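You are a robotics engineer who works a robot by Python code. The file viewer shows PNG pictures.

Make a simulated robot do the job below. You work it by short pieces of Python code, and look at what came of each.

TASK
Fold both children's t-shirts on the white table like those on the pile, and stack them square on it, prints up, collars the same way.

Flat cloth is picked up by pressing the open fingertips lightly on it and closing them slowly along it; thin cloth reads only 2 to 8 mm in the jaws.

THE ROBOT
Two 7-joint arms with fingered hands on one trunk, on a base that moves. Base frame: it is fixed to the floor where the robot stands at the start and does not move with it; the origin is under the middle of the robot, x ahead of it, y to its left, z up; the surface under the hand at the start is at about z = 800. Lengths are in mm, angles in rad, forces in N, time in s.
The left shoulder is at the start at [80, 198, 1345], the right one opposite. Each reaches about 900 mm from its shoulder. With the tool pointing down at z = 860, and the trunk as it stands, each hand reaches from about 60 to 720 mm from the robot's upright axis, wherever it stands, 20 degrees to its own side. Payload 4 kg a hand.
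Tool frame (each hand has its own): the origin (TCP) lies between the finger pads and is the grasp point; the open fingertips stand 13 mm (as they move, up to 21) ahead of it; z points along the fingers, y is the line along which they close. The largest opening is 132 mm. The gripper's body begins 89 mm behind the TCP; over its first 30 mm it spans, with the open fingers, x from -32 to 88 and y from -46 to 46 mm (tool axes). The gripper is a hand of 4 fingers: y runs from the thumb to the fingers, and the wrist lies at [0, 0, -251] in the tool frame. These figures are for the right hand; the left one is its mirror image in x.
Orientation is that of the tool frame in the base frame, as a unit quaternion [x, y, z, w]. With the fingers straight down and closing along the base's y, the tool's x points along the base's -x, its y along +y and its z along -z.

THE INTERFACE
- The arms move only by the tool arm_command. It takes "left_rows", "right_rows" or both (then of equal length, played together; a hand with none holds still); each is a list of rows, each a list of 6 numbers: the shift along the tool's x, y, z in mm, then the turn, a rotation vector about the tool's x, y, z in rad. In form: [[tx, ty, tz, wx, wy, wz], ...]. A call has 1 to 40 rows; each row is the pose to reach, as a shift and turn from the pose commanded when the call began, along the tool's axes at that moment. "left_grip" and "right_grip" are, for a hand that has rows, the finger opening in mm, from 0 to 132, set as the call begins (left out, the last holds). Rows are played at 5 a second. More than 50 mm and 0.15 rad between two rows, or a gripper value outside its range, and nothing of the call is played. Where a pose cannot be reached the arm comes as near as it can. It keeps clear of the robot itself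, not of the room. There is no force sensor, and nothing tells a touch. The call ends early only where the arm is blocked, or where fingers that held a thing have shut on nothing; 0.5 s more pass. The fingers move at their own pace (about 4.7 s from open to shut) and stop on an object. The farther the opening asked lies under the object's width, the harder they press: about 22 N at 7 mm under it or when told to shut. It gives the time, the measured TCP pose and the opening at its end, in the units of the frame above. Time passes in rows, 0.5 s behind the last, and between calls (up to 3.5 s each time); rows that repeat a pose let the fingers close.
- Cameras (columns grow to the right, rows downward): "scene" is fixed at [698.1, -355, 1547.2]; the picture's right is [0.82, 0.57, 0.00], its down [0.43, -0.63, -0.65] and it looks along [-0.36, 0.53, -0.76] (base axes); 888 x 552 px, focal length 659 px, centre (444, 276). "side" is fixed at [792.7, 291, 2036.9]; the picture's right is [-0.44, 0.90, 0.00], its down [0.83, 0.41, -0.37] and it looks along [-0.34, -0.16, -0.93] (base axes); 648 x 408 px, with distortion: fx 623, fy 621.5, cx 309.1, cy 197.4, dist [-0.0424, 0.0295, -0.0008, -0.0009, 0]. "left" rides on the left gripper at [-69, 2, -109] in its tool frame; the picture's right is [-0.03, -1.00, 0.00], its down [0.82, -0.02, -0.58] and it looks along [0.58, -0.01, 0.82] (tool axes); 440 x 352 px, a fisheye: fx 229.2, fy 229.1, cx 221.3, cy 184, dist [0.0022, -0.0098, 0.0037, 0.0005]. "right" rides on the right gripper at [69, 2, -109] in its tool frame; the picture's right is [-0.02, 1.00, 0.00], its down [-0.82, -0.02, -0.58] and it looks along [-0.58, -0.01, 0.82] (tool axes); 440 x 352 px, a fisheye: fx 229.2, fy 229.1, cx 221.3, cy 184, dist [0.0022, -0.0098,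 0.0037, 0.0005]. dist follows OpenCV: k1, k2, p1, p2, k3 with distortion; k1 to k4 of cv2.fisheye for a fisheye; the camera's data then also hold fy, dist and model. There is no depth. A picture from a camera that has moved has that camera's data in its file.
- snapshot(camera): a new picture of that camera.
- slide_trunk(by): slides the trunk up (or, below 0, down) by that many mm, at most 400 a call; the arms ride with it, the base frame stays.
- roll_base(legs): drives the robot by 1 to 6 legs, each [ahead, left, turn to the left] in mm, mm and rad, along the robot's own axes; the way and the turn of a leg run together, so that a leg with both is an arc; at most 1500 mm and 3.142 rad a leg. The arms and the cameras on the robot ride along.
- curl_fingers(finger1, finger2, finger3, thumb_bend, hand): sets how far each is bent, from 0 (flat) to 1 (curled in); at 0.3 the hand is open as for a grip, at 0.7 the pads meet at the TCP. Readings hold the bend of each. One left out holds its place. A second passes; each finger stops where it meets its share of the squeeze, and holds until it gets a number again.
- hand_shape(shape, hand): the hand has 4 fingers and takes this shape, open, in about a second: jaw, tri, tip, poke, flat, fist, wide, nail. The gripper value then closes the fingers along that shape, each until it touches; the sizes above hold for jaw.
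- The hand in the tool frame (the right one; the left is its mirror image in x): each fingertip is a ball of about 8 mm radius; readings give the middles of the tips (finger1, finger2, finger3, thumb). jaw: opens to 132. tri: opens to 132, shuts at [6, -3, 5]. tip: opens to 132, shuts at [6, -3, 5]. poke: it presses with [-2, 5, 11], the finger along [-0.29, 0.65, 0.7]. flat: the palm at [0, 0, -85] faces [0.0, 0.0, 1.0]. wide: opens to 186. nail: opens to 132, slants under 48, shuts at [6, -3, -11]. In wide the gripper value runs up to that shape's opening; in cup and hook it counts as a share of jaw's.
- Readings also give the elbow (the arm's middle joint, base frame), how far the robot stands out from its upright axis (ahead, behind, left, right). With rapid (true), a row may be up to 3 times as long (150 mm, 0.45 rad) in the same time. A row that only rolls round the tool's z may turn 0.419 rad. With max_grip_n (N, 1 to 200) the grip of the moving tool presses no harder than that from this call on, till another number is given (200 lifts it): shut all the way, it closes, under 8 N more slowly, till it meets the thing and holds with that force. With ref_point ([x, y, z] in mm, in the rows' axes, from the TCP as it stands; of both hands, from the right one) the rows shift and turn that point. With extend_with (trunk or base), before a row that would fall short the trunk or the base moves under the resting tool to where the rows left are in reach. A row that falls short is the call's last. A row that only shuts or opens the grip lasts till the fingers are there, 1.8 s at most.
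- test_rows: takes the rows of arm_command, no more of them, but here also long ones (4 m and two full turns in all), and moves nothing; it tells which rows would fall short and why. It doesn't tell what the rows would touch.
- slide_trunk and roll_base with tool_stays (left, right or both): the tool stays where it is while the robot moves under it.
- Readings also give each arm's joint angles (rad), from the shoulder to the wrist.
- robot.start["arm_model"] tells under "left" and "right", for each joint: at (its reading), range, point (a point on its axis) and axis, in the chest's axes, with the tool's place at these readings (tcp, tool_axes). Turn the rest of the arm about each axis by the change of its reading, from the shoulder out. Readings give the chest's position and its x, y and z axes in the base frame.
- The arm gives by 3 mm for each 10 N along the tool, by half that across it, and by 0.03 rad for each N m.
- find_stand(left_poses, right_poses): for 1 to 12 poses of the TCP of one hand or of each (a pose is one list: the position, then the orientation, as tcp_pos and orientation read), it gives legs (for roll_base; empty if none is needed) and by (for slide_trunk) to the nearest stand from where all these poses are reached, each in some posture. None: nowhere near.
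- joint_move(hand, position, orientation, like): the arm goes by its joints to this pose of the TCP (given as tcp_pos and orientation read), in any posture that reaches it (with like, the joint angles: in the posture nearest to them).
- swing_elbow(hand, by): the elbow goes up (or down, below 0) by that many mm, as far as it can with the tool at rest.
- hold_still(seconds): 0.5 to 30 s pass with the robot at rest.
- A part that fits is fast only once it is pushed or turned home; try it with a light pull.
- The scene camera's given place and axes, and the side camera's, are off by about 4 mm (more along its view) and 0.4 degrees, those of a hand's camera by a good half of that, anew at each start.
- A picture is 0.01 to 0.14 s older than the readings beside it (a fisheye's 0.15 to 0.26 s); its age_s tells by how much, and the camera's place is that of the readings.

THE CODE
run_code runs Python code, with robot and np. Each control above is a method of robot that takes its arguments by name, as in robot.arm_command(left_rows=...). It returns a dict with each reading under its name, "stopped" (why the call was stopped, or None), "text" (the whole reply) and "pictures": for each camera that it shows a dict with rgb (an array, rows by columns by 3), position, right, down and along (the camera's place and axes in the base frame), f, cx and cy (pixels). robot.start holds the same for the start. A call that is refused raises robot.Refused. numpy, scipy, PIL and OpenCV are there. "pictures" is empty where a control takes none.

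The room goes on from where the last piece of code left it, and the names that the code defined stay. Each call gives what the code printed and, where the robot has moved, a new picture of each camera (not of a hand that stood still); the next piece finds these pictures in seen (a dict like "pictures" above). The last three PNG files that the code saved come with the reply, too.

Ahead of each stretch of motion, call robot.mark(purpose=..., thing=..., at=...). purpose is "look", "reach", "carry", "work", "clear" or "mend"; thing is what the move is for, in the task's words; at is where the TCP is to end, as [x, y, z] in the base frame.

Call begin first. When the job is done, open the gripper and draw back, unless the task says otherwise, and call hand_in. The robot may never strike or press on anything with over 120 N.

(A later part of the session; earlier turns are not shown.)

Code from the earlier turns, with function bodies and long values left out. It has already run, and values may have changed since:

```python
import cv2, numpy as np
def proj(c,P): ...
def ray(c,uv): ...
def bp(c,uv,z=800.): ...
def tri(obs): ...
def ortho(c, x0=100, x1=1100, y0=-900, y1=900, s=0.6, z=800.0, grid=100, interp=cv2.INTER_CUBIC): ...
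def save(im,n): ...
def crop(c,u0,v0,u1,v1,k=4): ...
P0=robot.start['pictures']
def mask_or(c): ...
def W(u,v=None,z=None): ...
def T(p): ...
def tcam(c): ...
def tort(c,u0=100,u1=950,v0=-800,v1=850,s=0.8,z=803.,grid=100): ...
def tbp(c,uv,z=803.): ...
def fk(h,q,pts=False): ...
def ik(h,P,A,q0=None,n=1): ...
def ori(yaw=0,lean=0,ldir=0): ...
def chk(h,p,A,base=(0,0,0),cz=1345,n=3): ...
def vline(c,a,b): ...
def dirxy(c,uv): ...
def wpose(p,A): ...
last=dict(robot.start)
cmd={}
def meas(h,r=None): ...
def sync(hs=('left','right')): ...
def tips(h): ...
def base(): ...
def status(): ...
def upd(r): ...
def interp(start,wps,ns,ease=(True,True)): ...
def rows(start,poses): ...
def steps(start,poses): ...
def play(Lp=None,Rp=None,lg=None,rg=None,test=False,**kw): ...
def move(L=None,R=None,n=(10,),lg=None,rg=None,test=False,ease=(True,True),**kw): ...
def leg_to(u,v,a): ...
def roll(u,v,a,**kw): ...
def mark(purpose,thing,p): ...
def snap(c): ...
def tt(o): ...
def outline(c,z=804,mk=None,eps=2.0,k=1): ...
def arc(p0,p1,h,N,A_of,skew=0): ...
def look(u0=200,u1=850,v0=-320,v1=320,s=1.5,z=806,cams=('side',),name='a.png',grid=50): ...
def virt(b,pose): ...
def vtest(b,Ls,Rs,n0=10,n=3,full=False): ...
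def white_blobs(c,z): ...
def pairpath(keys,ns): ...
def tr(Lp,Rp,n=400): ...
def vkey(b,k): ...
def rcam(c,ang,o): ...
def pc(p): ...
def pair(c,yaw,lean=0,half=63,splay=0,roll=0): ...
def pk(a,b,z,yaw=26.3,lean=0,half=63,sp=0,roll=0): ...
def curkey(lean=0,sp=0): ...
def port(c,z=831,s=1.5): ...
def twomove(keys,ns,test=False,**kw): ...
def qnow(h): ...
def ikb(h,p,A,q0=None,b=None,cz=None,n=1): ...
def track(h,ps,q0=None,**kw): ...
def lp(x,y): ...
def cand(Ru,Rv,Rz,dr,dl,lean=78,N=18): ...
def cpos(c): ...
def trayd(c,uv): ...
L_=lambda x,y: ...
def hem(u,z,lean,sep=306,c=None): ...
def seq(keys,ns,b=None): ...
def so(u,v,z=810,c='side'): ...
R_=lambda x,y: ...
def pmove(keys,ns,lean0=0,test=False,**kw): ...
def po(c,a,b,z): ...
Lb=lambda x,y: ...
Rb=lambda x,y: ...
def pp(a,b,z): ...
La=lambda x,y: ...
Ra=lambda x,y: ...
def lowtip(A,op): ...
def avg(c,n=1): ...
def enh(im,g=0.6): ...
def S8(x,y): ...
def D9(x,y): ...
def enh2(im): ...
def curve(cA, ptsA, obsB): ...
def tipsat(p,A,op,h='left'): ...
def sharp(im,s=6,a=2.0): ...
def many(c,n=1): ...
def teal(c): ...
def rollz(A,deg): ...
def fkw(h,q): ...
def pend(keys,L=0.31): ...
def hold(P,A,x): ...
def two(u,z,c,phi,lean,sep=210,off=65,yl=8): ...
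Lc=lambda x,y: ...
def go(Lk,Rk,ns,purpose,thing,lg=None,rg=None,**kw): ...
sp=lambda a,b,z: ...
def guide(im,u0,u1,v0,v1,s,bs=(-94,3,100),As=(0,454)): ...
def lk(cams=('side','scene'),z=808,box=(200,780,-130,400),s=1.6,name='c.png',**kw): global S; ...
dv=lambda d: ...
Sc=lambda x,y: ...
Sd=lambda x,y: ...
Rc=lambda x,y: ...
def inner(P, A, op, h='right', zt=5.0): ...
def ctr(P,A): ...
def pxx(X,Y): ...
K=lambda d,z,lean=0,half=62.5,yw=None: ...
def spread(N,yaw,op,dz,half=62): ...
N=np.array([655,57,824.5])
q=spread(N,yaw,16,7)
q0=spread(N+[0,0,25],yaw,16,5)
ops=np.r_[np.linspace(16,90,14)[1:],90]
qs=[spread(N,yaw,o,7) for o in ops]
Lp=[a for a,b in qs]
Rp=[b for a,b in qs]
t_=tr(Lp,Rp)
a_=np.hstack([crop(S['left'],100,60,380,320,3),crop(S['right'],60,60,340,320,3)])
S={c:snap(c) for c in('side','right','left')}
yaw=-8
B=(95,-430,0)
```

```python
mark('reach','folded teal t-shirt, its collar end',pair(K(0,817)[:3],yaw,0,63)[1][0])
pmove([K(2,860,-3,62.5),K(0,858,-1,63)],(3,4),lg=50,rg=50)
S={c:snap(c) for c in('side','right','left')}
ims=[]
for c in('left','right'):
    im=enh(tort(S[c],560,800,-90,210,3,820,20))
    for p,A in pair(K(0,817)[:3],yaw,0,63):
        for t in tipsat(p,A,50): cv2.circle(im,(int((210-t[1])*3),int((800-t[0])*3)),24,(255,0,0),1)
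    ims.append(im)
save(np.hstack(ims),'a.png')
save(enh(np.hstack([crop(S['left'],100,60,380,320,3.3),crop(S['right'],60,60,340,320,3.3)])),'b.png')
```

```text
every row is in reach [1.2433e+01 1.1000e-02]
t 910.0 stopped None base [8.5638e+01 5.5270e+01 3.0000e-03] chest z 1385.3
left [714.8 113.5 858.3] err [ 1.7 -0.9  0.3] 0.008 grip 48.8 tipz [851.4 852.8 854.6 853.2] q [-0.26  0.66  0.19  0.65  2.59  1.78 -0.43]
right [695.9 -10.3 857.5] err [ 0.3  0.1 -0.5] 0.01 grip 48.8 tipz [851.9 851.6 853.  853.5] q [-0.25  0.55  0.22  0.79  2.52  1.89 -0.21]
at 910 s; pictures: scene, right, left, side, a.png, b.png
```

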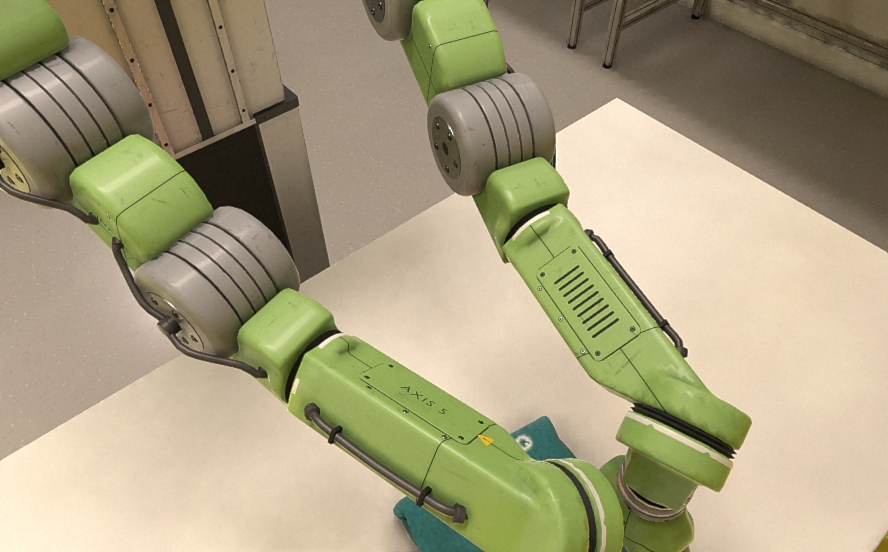

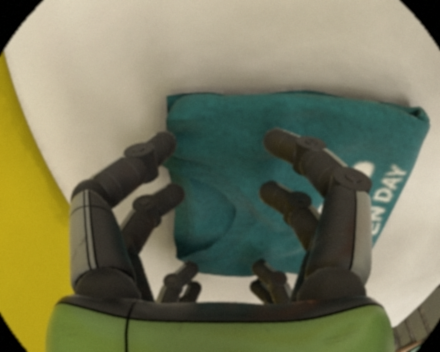

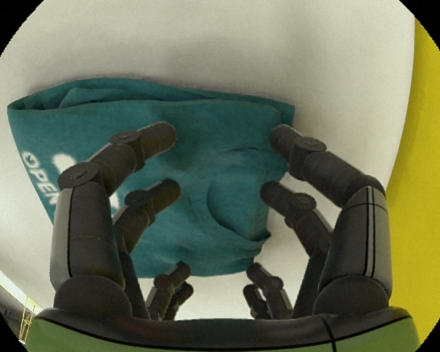

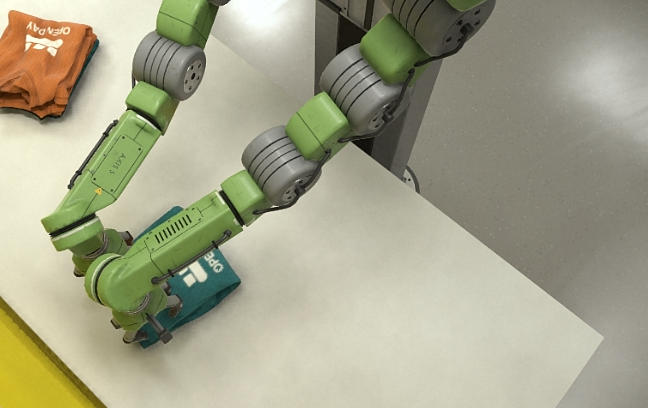

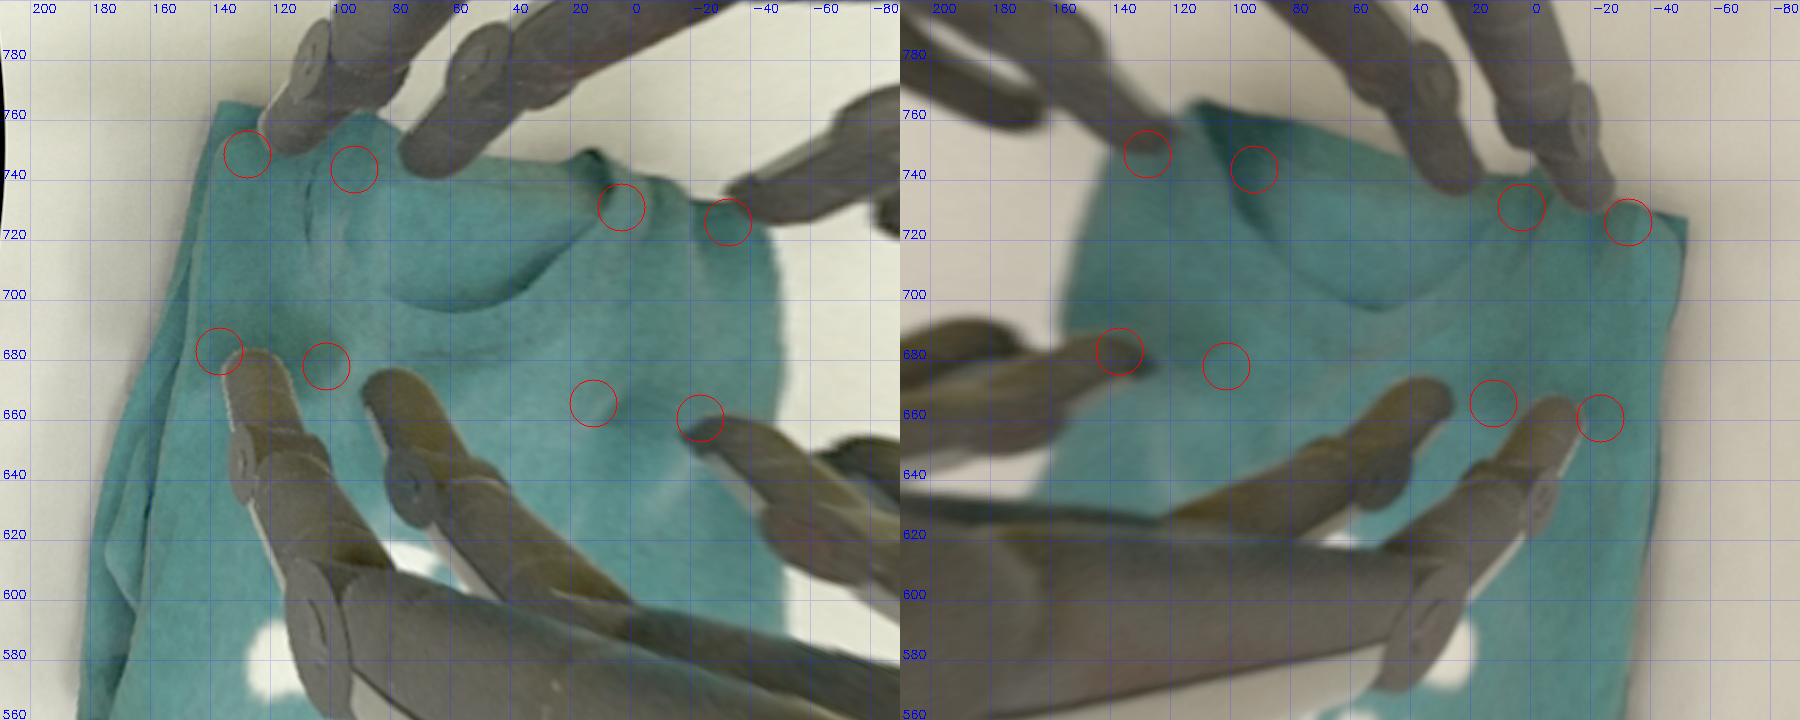

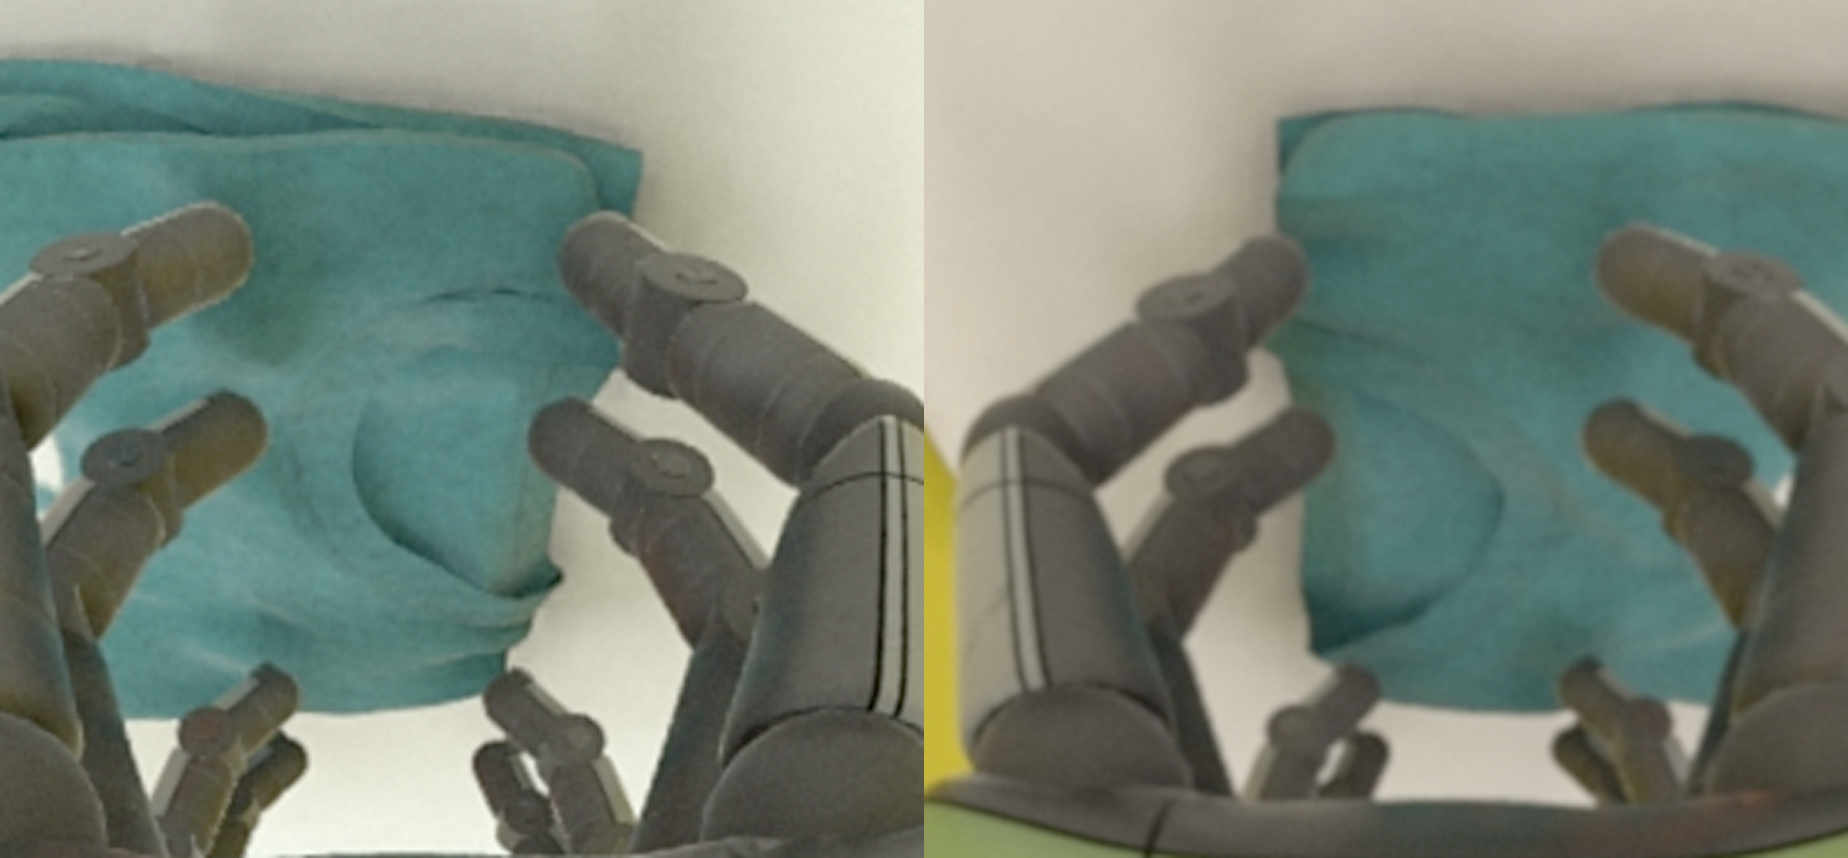

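```python
c0=np.array([701.5,51.5,0])
if pmove([K(0,838,0,63),K(0,817.5,0,63)],(3,4)):
    S={c:snap(c) for c in('right','left')}
    a_=np.hstack([crop(S['left'],90,60,350,320,3),crop(S['right'],90,60,350,320,3)])
    k=K(-20,818,1,63); ps=pair(k[:3],*k[3:])
    mark('work','folded teal t-shirt, pinch its collar end',ps[1][0])
    move([ps[0],ps[0]],[ps[1],ps[1]],n=(8,3),lg=0,rg=0,ease=(False,True)); status(); print(last['left_fingertips'],last['right_fingertips'])
    S={c:snap(c) for c in('right','left')}
    b_=np.hstack([crop(S['left'],90,60,350,320,3),crop(S['right'],90,60,350,320,3)])
    mark('carry','folded teal t-shirt to the pile',pk(156,-58,890)[:3])
    pmove([K(-32,880,0,63)],(6,)); print(last['left_fingertips'],last['right_fingertips'])
    S={c:snap(c) for c in('right','left','side','scene')}
    save(enh(np.vstack([a_,b_])),'a.png'); save(enh(np.hstack([crop(S['left'],0,30,350,320,2.6),crop(S['right'],90,30,440,320,2.6)])),'b.png')
```

```text
every row is in reach [8.004e+00 8.000e-03]
t 911.9 stopped None base [8.5638e+01 5.5270e+01 3.0000e-03] chest z 1385.6
left [712.7 112.7 822.5] err [ 2.5 -1.1  5. ] 0.003 grip 49.5 tipz [817.7 818.4 817.8 816.6] q [-0.26  0.87 -0.03  0.44  2.69  1.54 -0.33]
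right [694.  -10.9 820.9] err [1.3 0.  3.4] 0.003 grip 49.2 tipz [815.6 815.6 816.1 816.2] q [-0.24  0.65  0.1   0.67  2.62  1.7  -0.14]
t 914.6 stopped None base [8.5638e+01 5.5270e+01 3.0000e-03] chest z 1385.3
left [693.3 114.7 821.7] err [ 2.8 -2.   3.7] 0.004 grip 12.5 tipz [818.9 816.7 815.8 818. ] q [-0.26  0.68  0.11  0.6   2.63  1.69 -0.39]
right [674.7  -8.1 820.7] err [1.8 0.  2.7] 0.009 grip 4.0 tipz [815.1 817.6 816.8 814.9] q [-0.26  0.55  0.16  0.77  2.58  1.79 -0.16]
[[-17.9, 9.6, 2.9], [18.1, 8.9, 5.2], [18.5, -11.1, 5.8], [-18.0, -14.8, 3.4]] [[17.8, 11.6, 5.8], [-17.9, 4.1, 3.1], [-17.6, -11.2, 3.7], [19.6, -7.9, 5.8]]
every row is in reach [1.4282e+01 4.0000e-03]
t 916.4 stopped None base [8.5638e+01 5.5270e+01 3.0000e-03] chest z 1385.3
left [679.5 117.6 880.8] err [ 0.9 -0.7  0.8] 0.003 grip 11.9 tipz [878.9 876.1 875.1 876.5] q [-0.26  0.44  0.38  0.83  2.47  2.02 -0.55]
right [661.1  -6.4 880.2] err [0.1 0.  0.2] 0.004 grip 4.0 tipz [874.4 878.  877.  875.5] q [-0.27  0.36  0.38  0.96  2.42  2.1  -0.31]
[[-17.8, 7.5, 1.8], [17.2, 7.2, 4.7], [18.5, -11.1, 5.8], [-18.2, -13.8, 4.3]] [[17.8, 11.6, 5.8], [-18.1, 4.3, 2.1], [-18.1, -11.9, 3.2], [17.9, -7.9, 4.8]]
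at 917 s; pictures: scene, right, left, side, a.png, b.png
```

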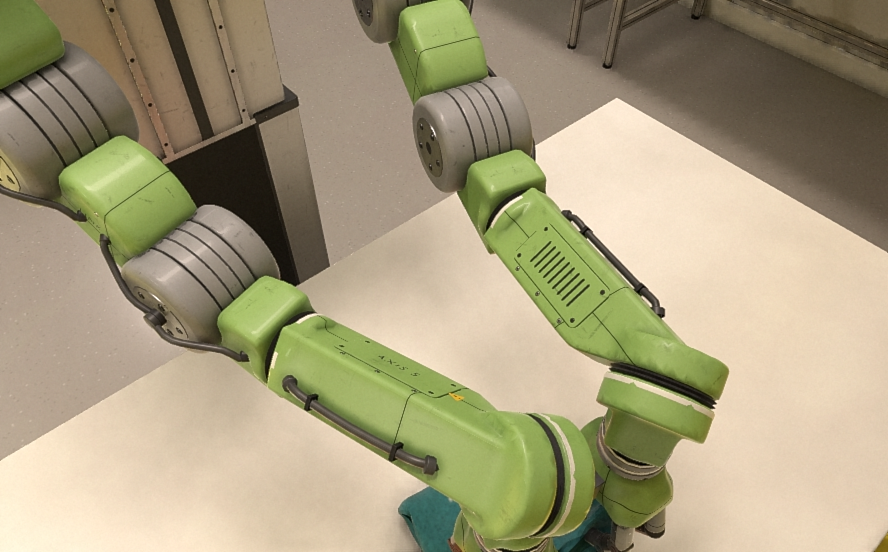

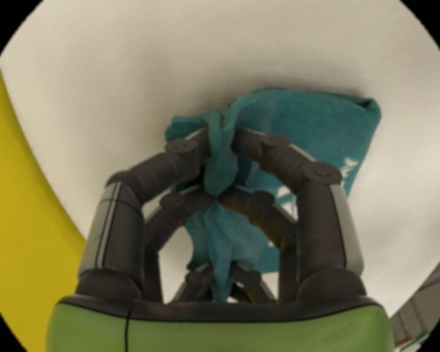

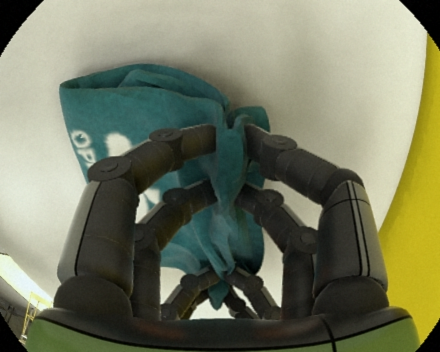

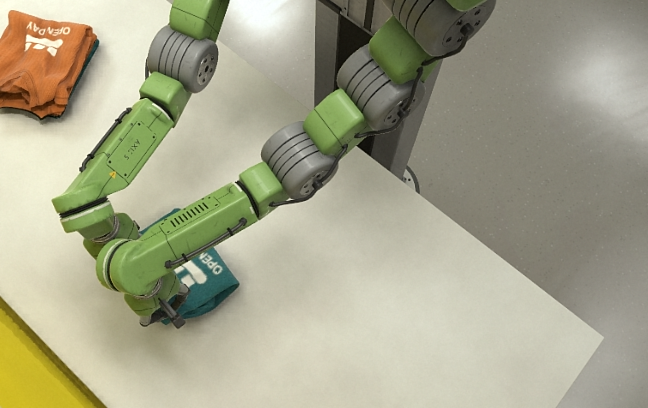

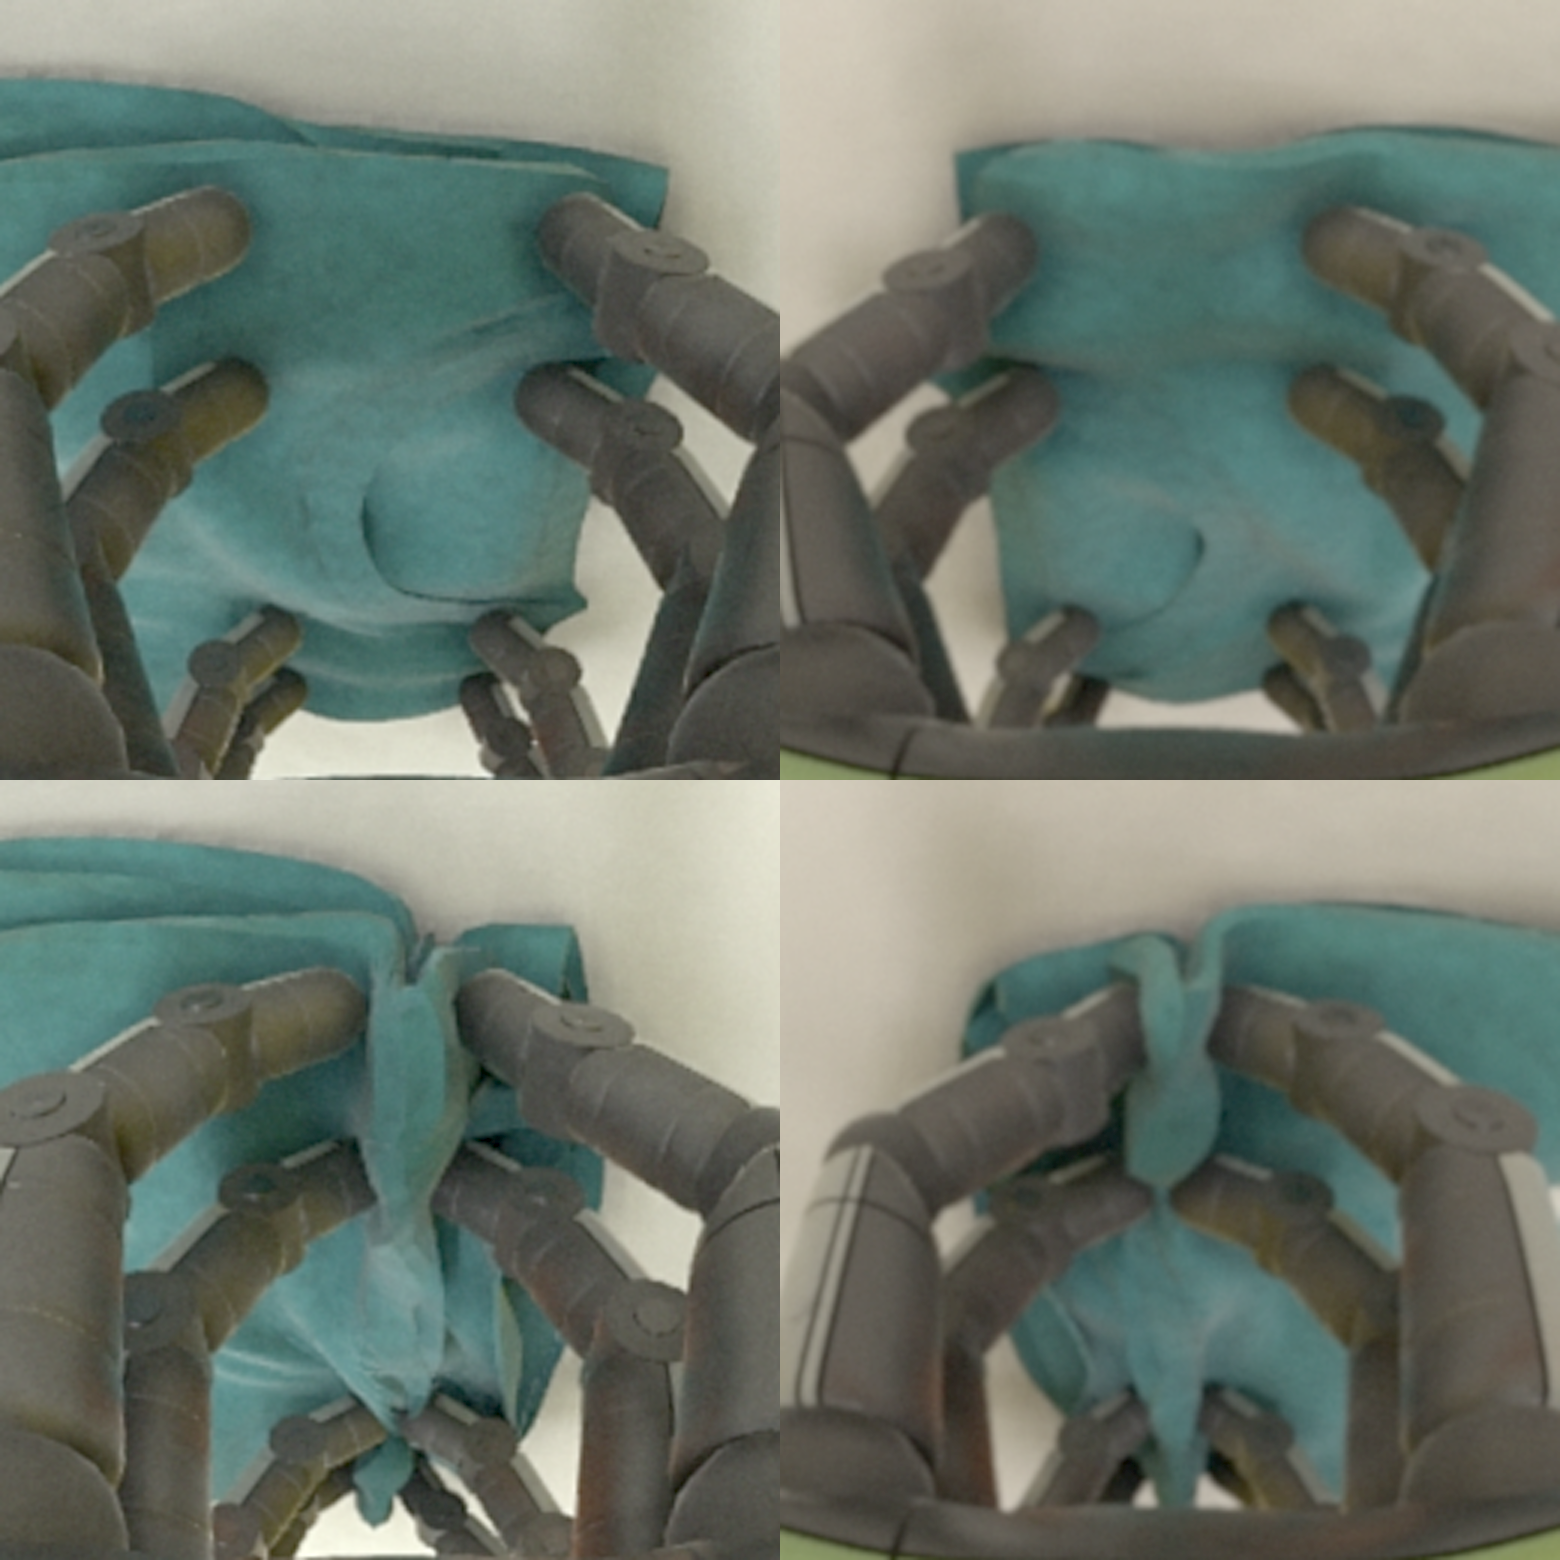

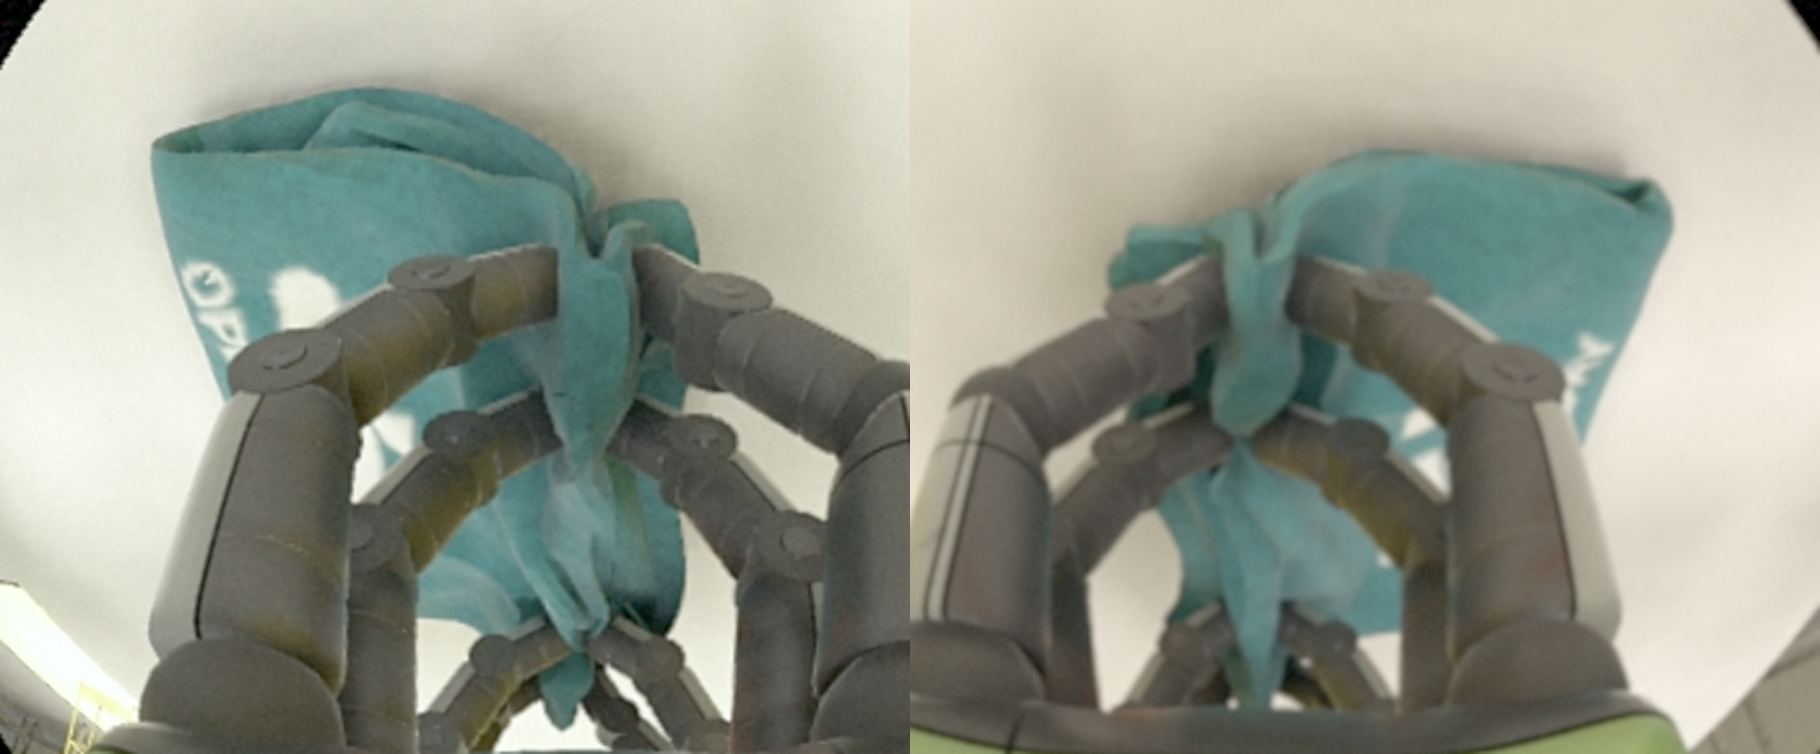

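```python
upd(robot.slide_trunk(by=44)); sync(); status()
B=(95,-430,0)
k0=curkey(); print(np.round(k0,1))
k1=vkey(B,pk(-5,5,1066,25.8,0,63)); print(np.round(k1,1))
Lp,Rp=pairpath([k0,(595,62,1040,-5,0,63,0,0),tuple(k1)],(6,12))
t_=tr(Lp,Rp); print(t_,steps(cmd['left'],Lp),steps(cmd['right'],Rp))
if t_.startswith('every row'):
    r=play(Lp,Rp); status(); print(last['left_fingertips'],last['right_fingertips'])
    S={c:snap(c) for c in('right','left','side','scene')}
    save(enh(crop(S['scene'],200,100,640,500,2.5)),'b.png')
```

```text
t 918.0 stopped None base [8.5638e+01 5.5270e+01 3.0000e-03] chest z 1429.3
left [679.6 117.9 923.2] err [0. 0. 0.] 0.0 grip 11.9 tipz [921.4 918.6 917.4 918.8] q [-0.26  0.44  0.38  0.83  2.47  2.02 -0.55]
right [662.5  -6.3 923.1] err [0. 0. 0.] 0.0 grip 4.0 tipz [917.3 921.  919.9 918.3] q [-0.27  0.37  0.37  0.96  2.42  2.09 -0.31]
[671.   55.8 923.2  -7.9   0.   62.7   0.    0. ]
[ 367.4  -73.5 1066.    26.     0.    63.     0.     0. ]
every row is in reach (np.float64(33.0221825562633), 0.06238816489962888) (np.float64(29.586548319968784), 0.06238816489962888)
t 922.6 stopped None base [8.5638e+01 5.5270e+01 3.0000e-03] chest z 1430.0
left [ 338.1  -17.5 1065.7] err [-1.7 -0.6 -0.3] 0.003 grip 11.9 tipz [1063.7 1061.1 1059.9 1061.8] q [-1.02 -0.72  1.49  1.28  1.9   2.81  0.22]
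right [ 393.2 -129.3 1067. ] err [-1.8  0.8  1. ] 0.005 grip 4.0 tipz [1061.3 1064.8 1063.7 1062.4] q [-0.06 -1.16  1.48  1.7   1.94  2.75 -1.6 ]
[[-17.4, 7.5, 2.0], [17.2, 7.2, 4.7], [18.5, -11.1, 5.8], [-17.1, -14.1, 3.8]] [[17.8, 11.6, 5.8], [-18.1, 4.3, 2.1], [-18.1, -11.9, 3.2], [20.4, -8.1, 4.7]]
at 923 s; pictures: scene, right, left, side, b.png
```

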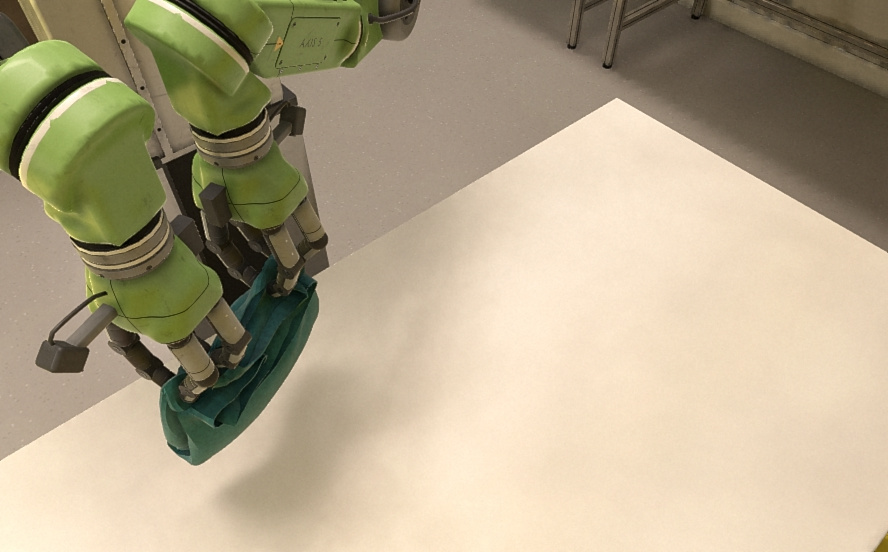

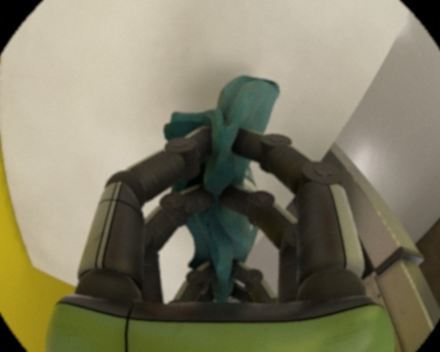

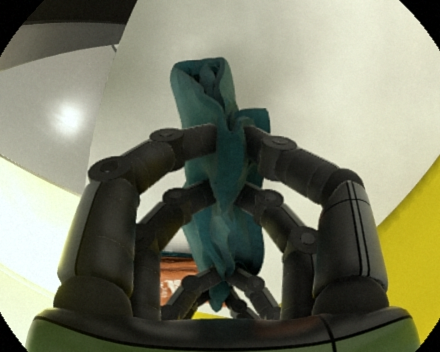

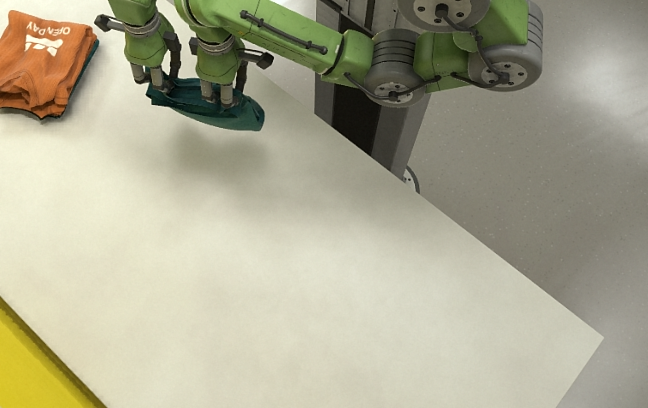

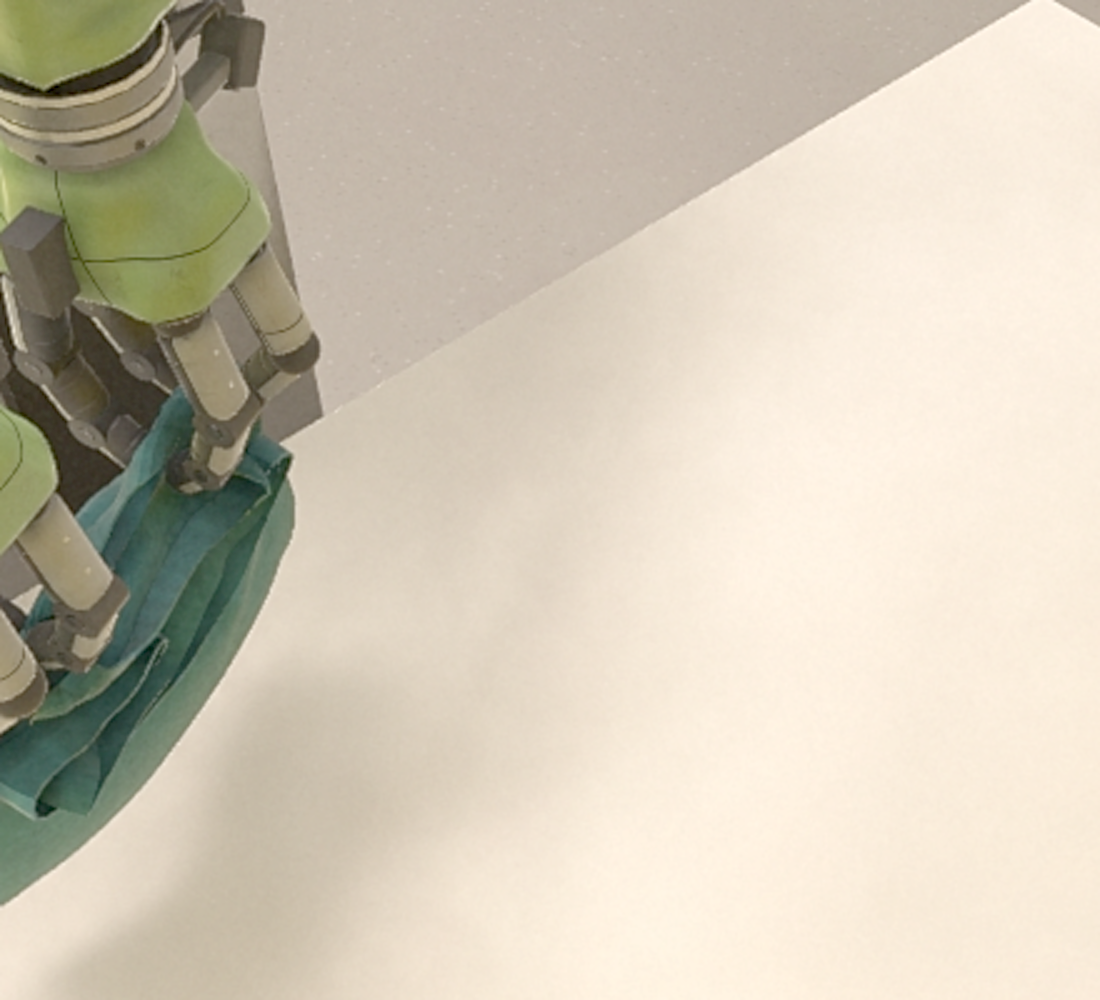

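```python
kc=curkey(); cc=np.array(kc[:3]); fa=dv(kc[3]); fb=dv(kc[3]+90)
rel=lambda p:np.round([(p-cc)@fa,(p-cc)@fb,p[2]-cc[2]],1)
for nm,o in (('R far corner',[(S['scene'],(197,464)),(S['right'],(246,76))]),('R near corner',[(S['scene'],(166,445)),(S['right'],(279,85))]),('L far',[(S['side'],(261,130)),(S['left'],(226,59))]),('L near',[(S['side'],(264,113)),(S['left'],(175,64))]),('L mid',[(S['side'],(264,122)),(S['left'],(200,59))])):
    p,e=tt(o); print(nm,rel(p),e)
save(np.hstack([sharp(enh(crop(S['side'],130,50,290,150,5)),5,.6)[:500],cv2.resize(enh(crop(S['scene'],140,330,300,480,4)),(533,500))]),'a.png')
save(np.hstack([enh(crop(S['left'],140,40,300,160,5)),enh(crop(S['right'],150,50,310,170,5))]),'b.png')
save(np.hstack([port(P0['side'],s=2.2),port(S['side'],856,s=2.2)]),'c.png')
```

```text
R far corner [ -30.5  -90.8 -164.1] [array([-1.1,  1.2]), array([-0.3,  1.2])]
R near corner [ -70.4  -84.4 -159.7] [array([ 1.2, -1.2]), array([ 0.3, -1.2])]
L far [  -0.8  117.3 -116. ] [array([-0.4, -0. ]), array([-0.2, -0.7])]
L near [ -53.1  108.3 -141.3] [array([ 0.7, -0.1]), array([0.5, 1.2])]
L mid [ -26.1  115.6 -128.6] [array([-0.1, -0. ]), array([-0.1, -0.2])]
at 923 s; pictures: a.png, b.png, c.png
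```

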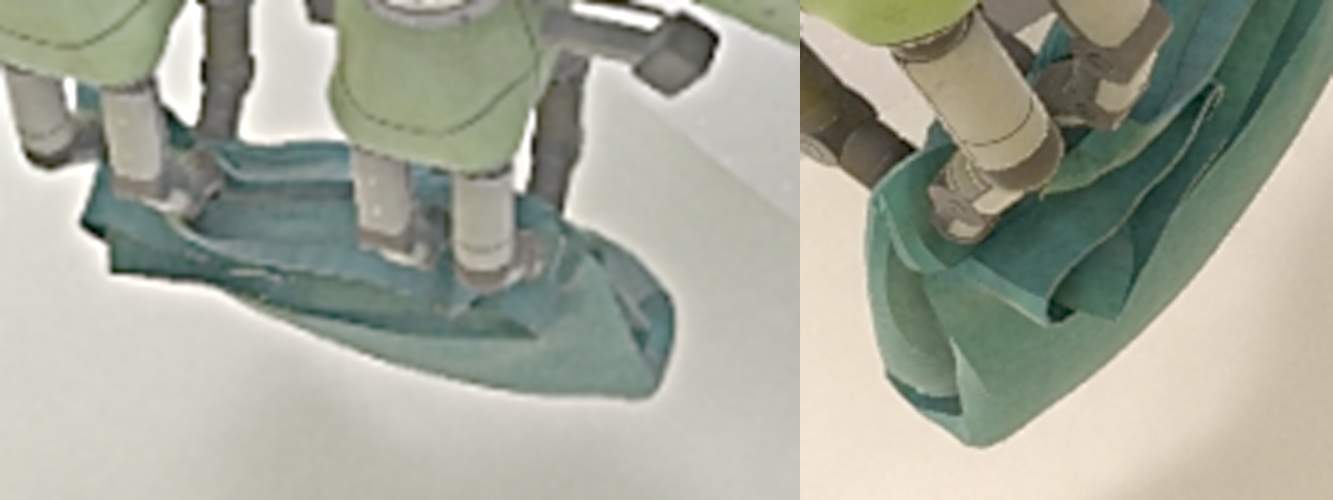

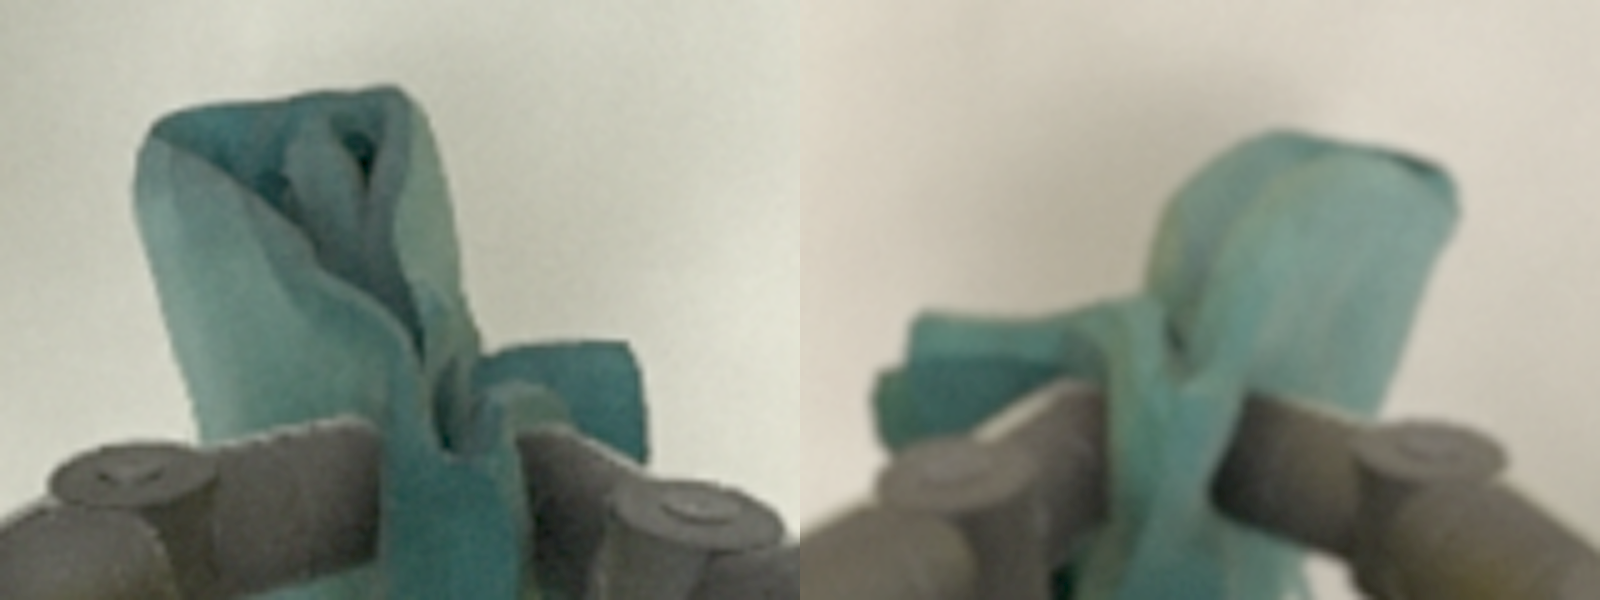

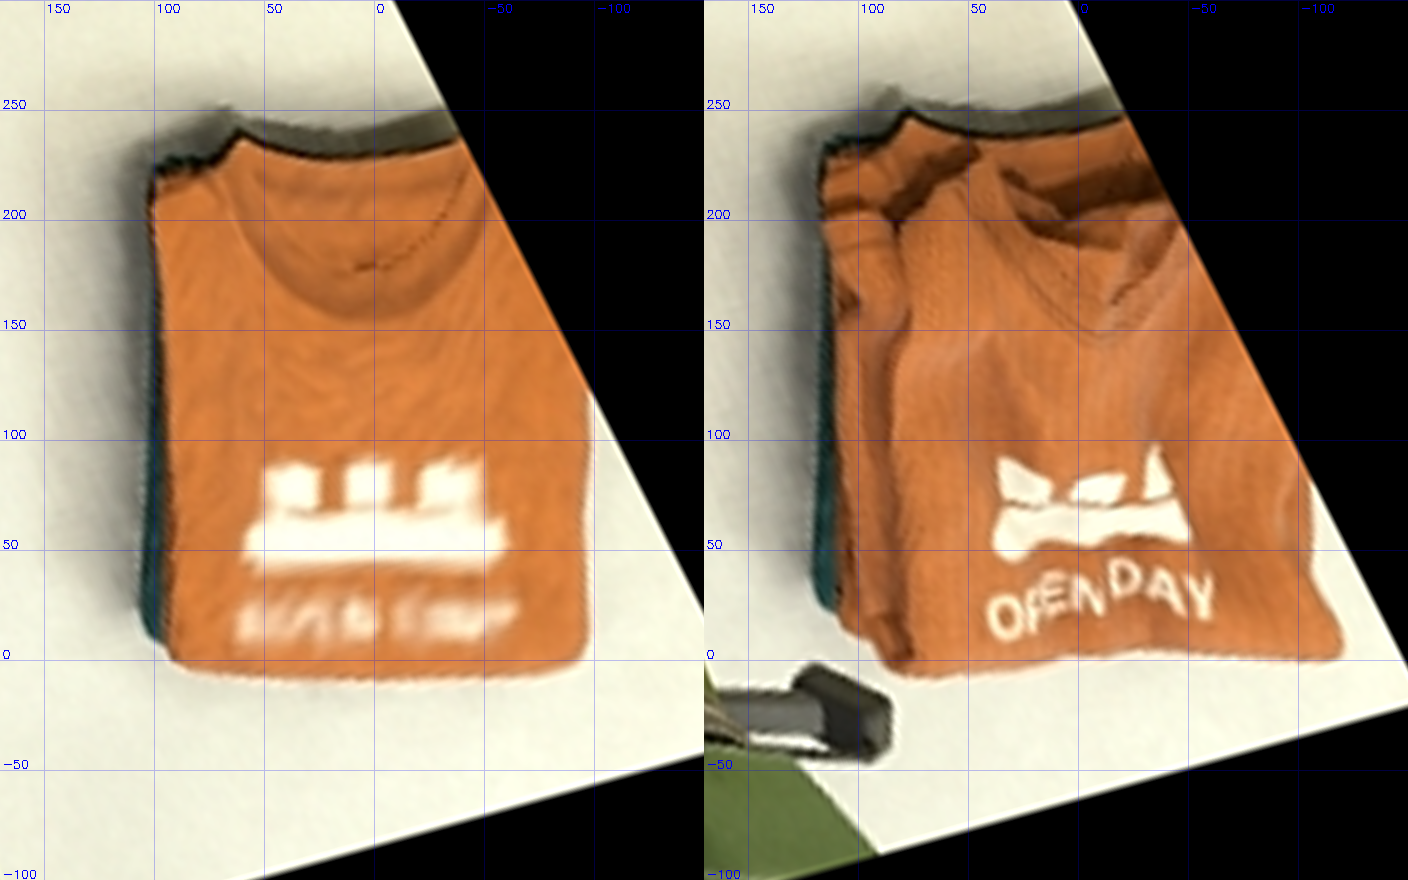

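```python
mark('carry','folded teal t-shirt to the pile',pk(150,-58,886)[:3])
roll(*B); status()
print(pc(cmd['left'][0]),pc(cmd['right'][0]),np.round(curkey(),1)); print(last['left_fingertips'],last['right_fingertips'])
S={c:snap(c) for c in('side','right','left')}
save(np.hstack([port(S['left'],856,s=2),port(S['right'],856,s=2),port(S['side'],856,s=2)]),'a.png')
save(np.hstack([enh(crop(S['left'],120,30,440,330,2.6)),enh(crop(S['right'],0,30,320,330,2.6))]),'b.png')
```

```text
t 926.3 stopped None base [ 9.62640e+01 -4.23192e+02 -3.00000e-03] chest z 1430.0
left [ 344.7 -498.2 1066. ] err [0. 0. 0.] 0.0 grip 11.9 tipz [1063.9 1061.4 1060.3 1062.1] q [-1.01 -0.72  1.49  1.28  1.9   2.81  0.22]
right [ 399.4 -610.2 1066.9] err [0. 0. 0.] 0.0 grip 4.0 tipz [1061.2 1064.7 1063.6 1062.3] q [-0.06 -1.15  1.48  1.7   1.94  2.75 -1.59]
[  -8.   74. 1066.] [  -6.  -51. 1067.] [ 3.7210e+02 -5.5420e+02  1.0664e+03  2.6000e+01  0.0000e+00  6.2300e+01
  0.0000e+00 -4.0000e-01]
[[-17.4, 7.5, 2.0], [17.2, 7.2, 4.7], [18.5, -11.1, 5.8], [-17.1, -14.1, 3.8]] [[17.8, 11.6, 5.8], [-18.1, 4.3, 2.1], [-18.1, -11.9, 3.2], [20.4, -8.1, 4.7]]
at 927 s; pictures: scene, right, left, side, a.png, b.png
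```

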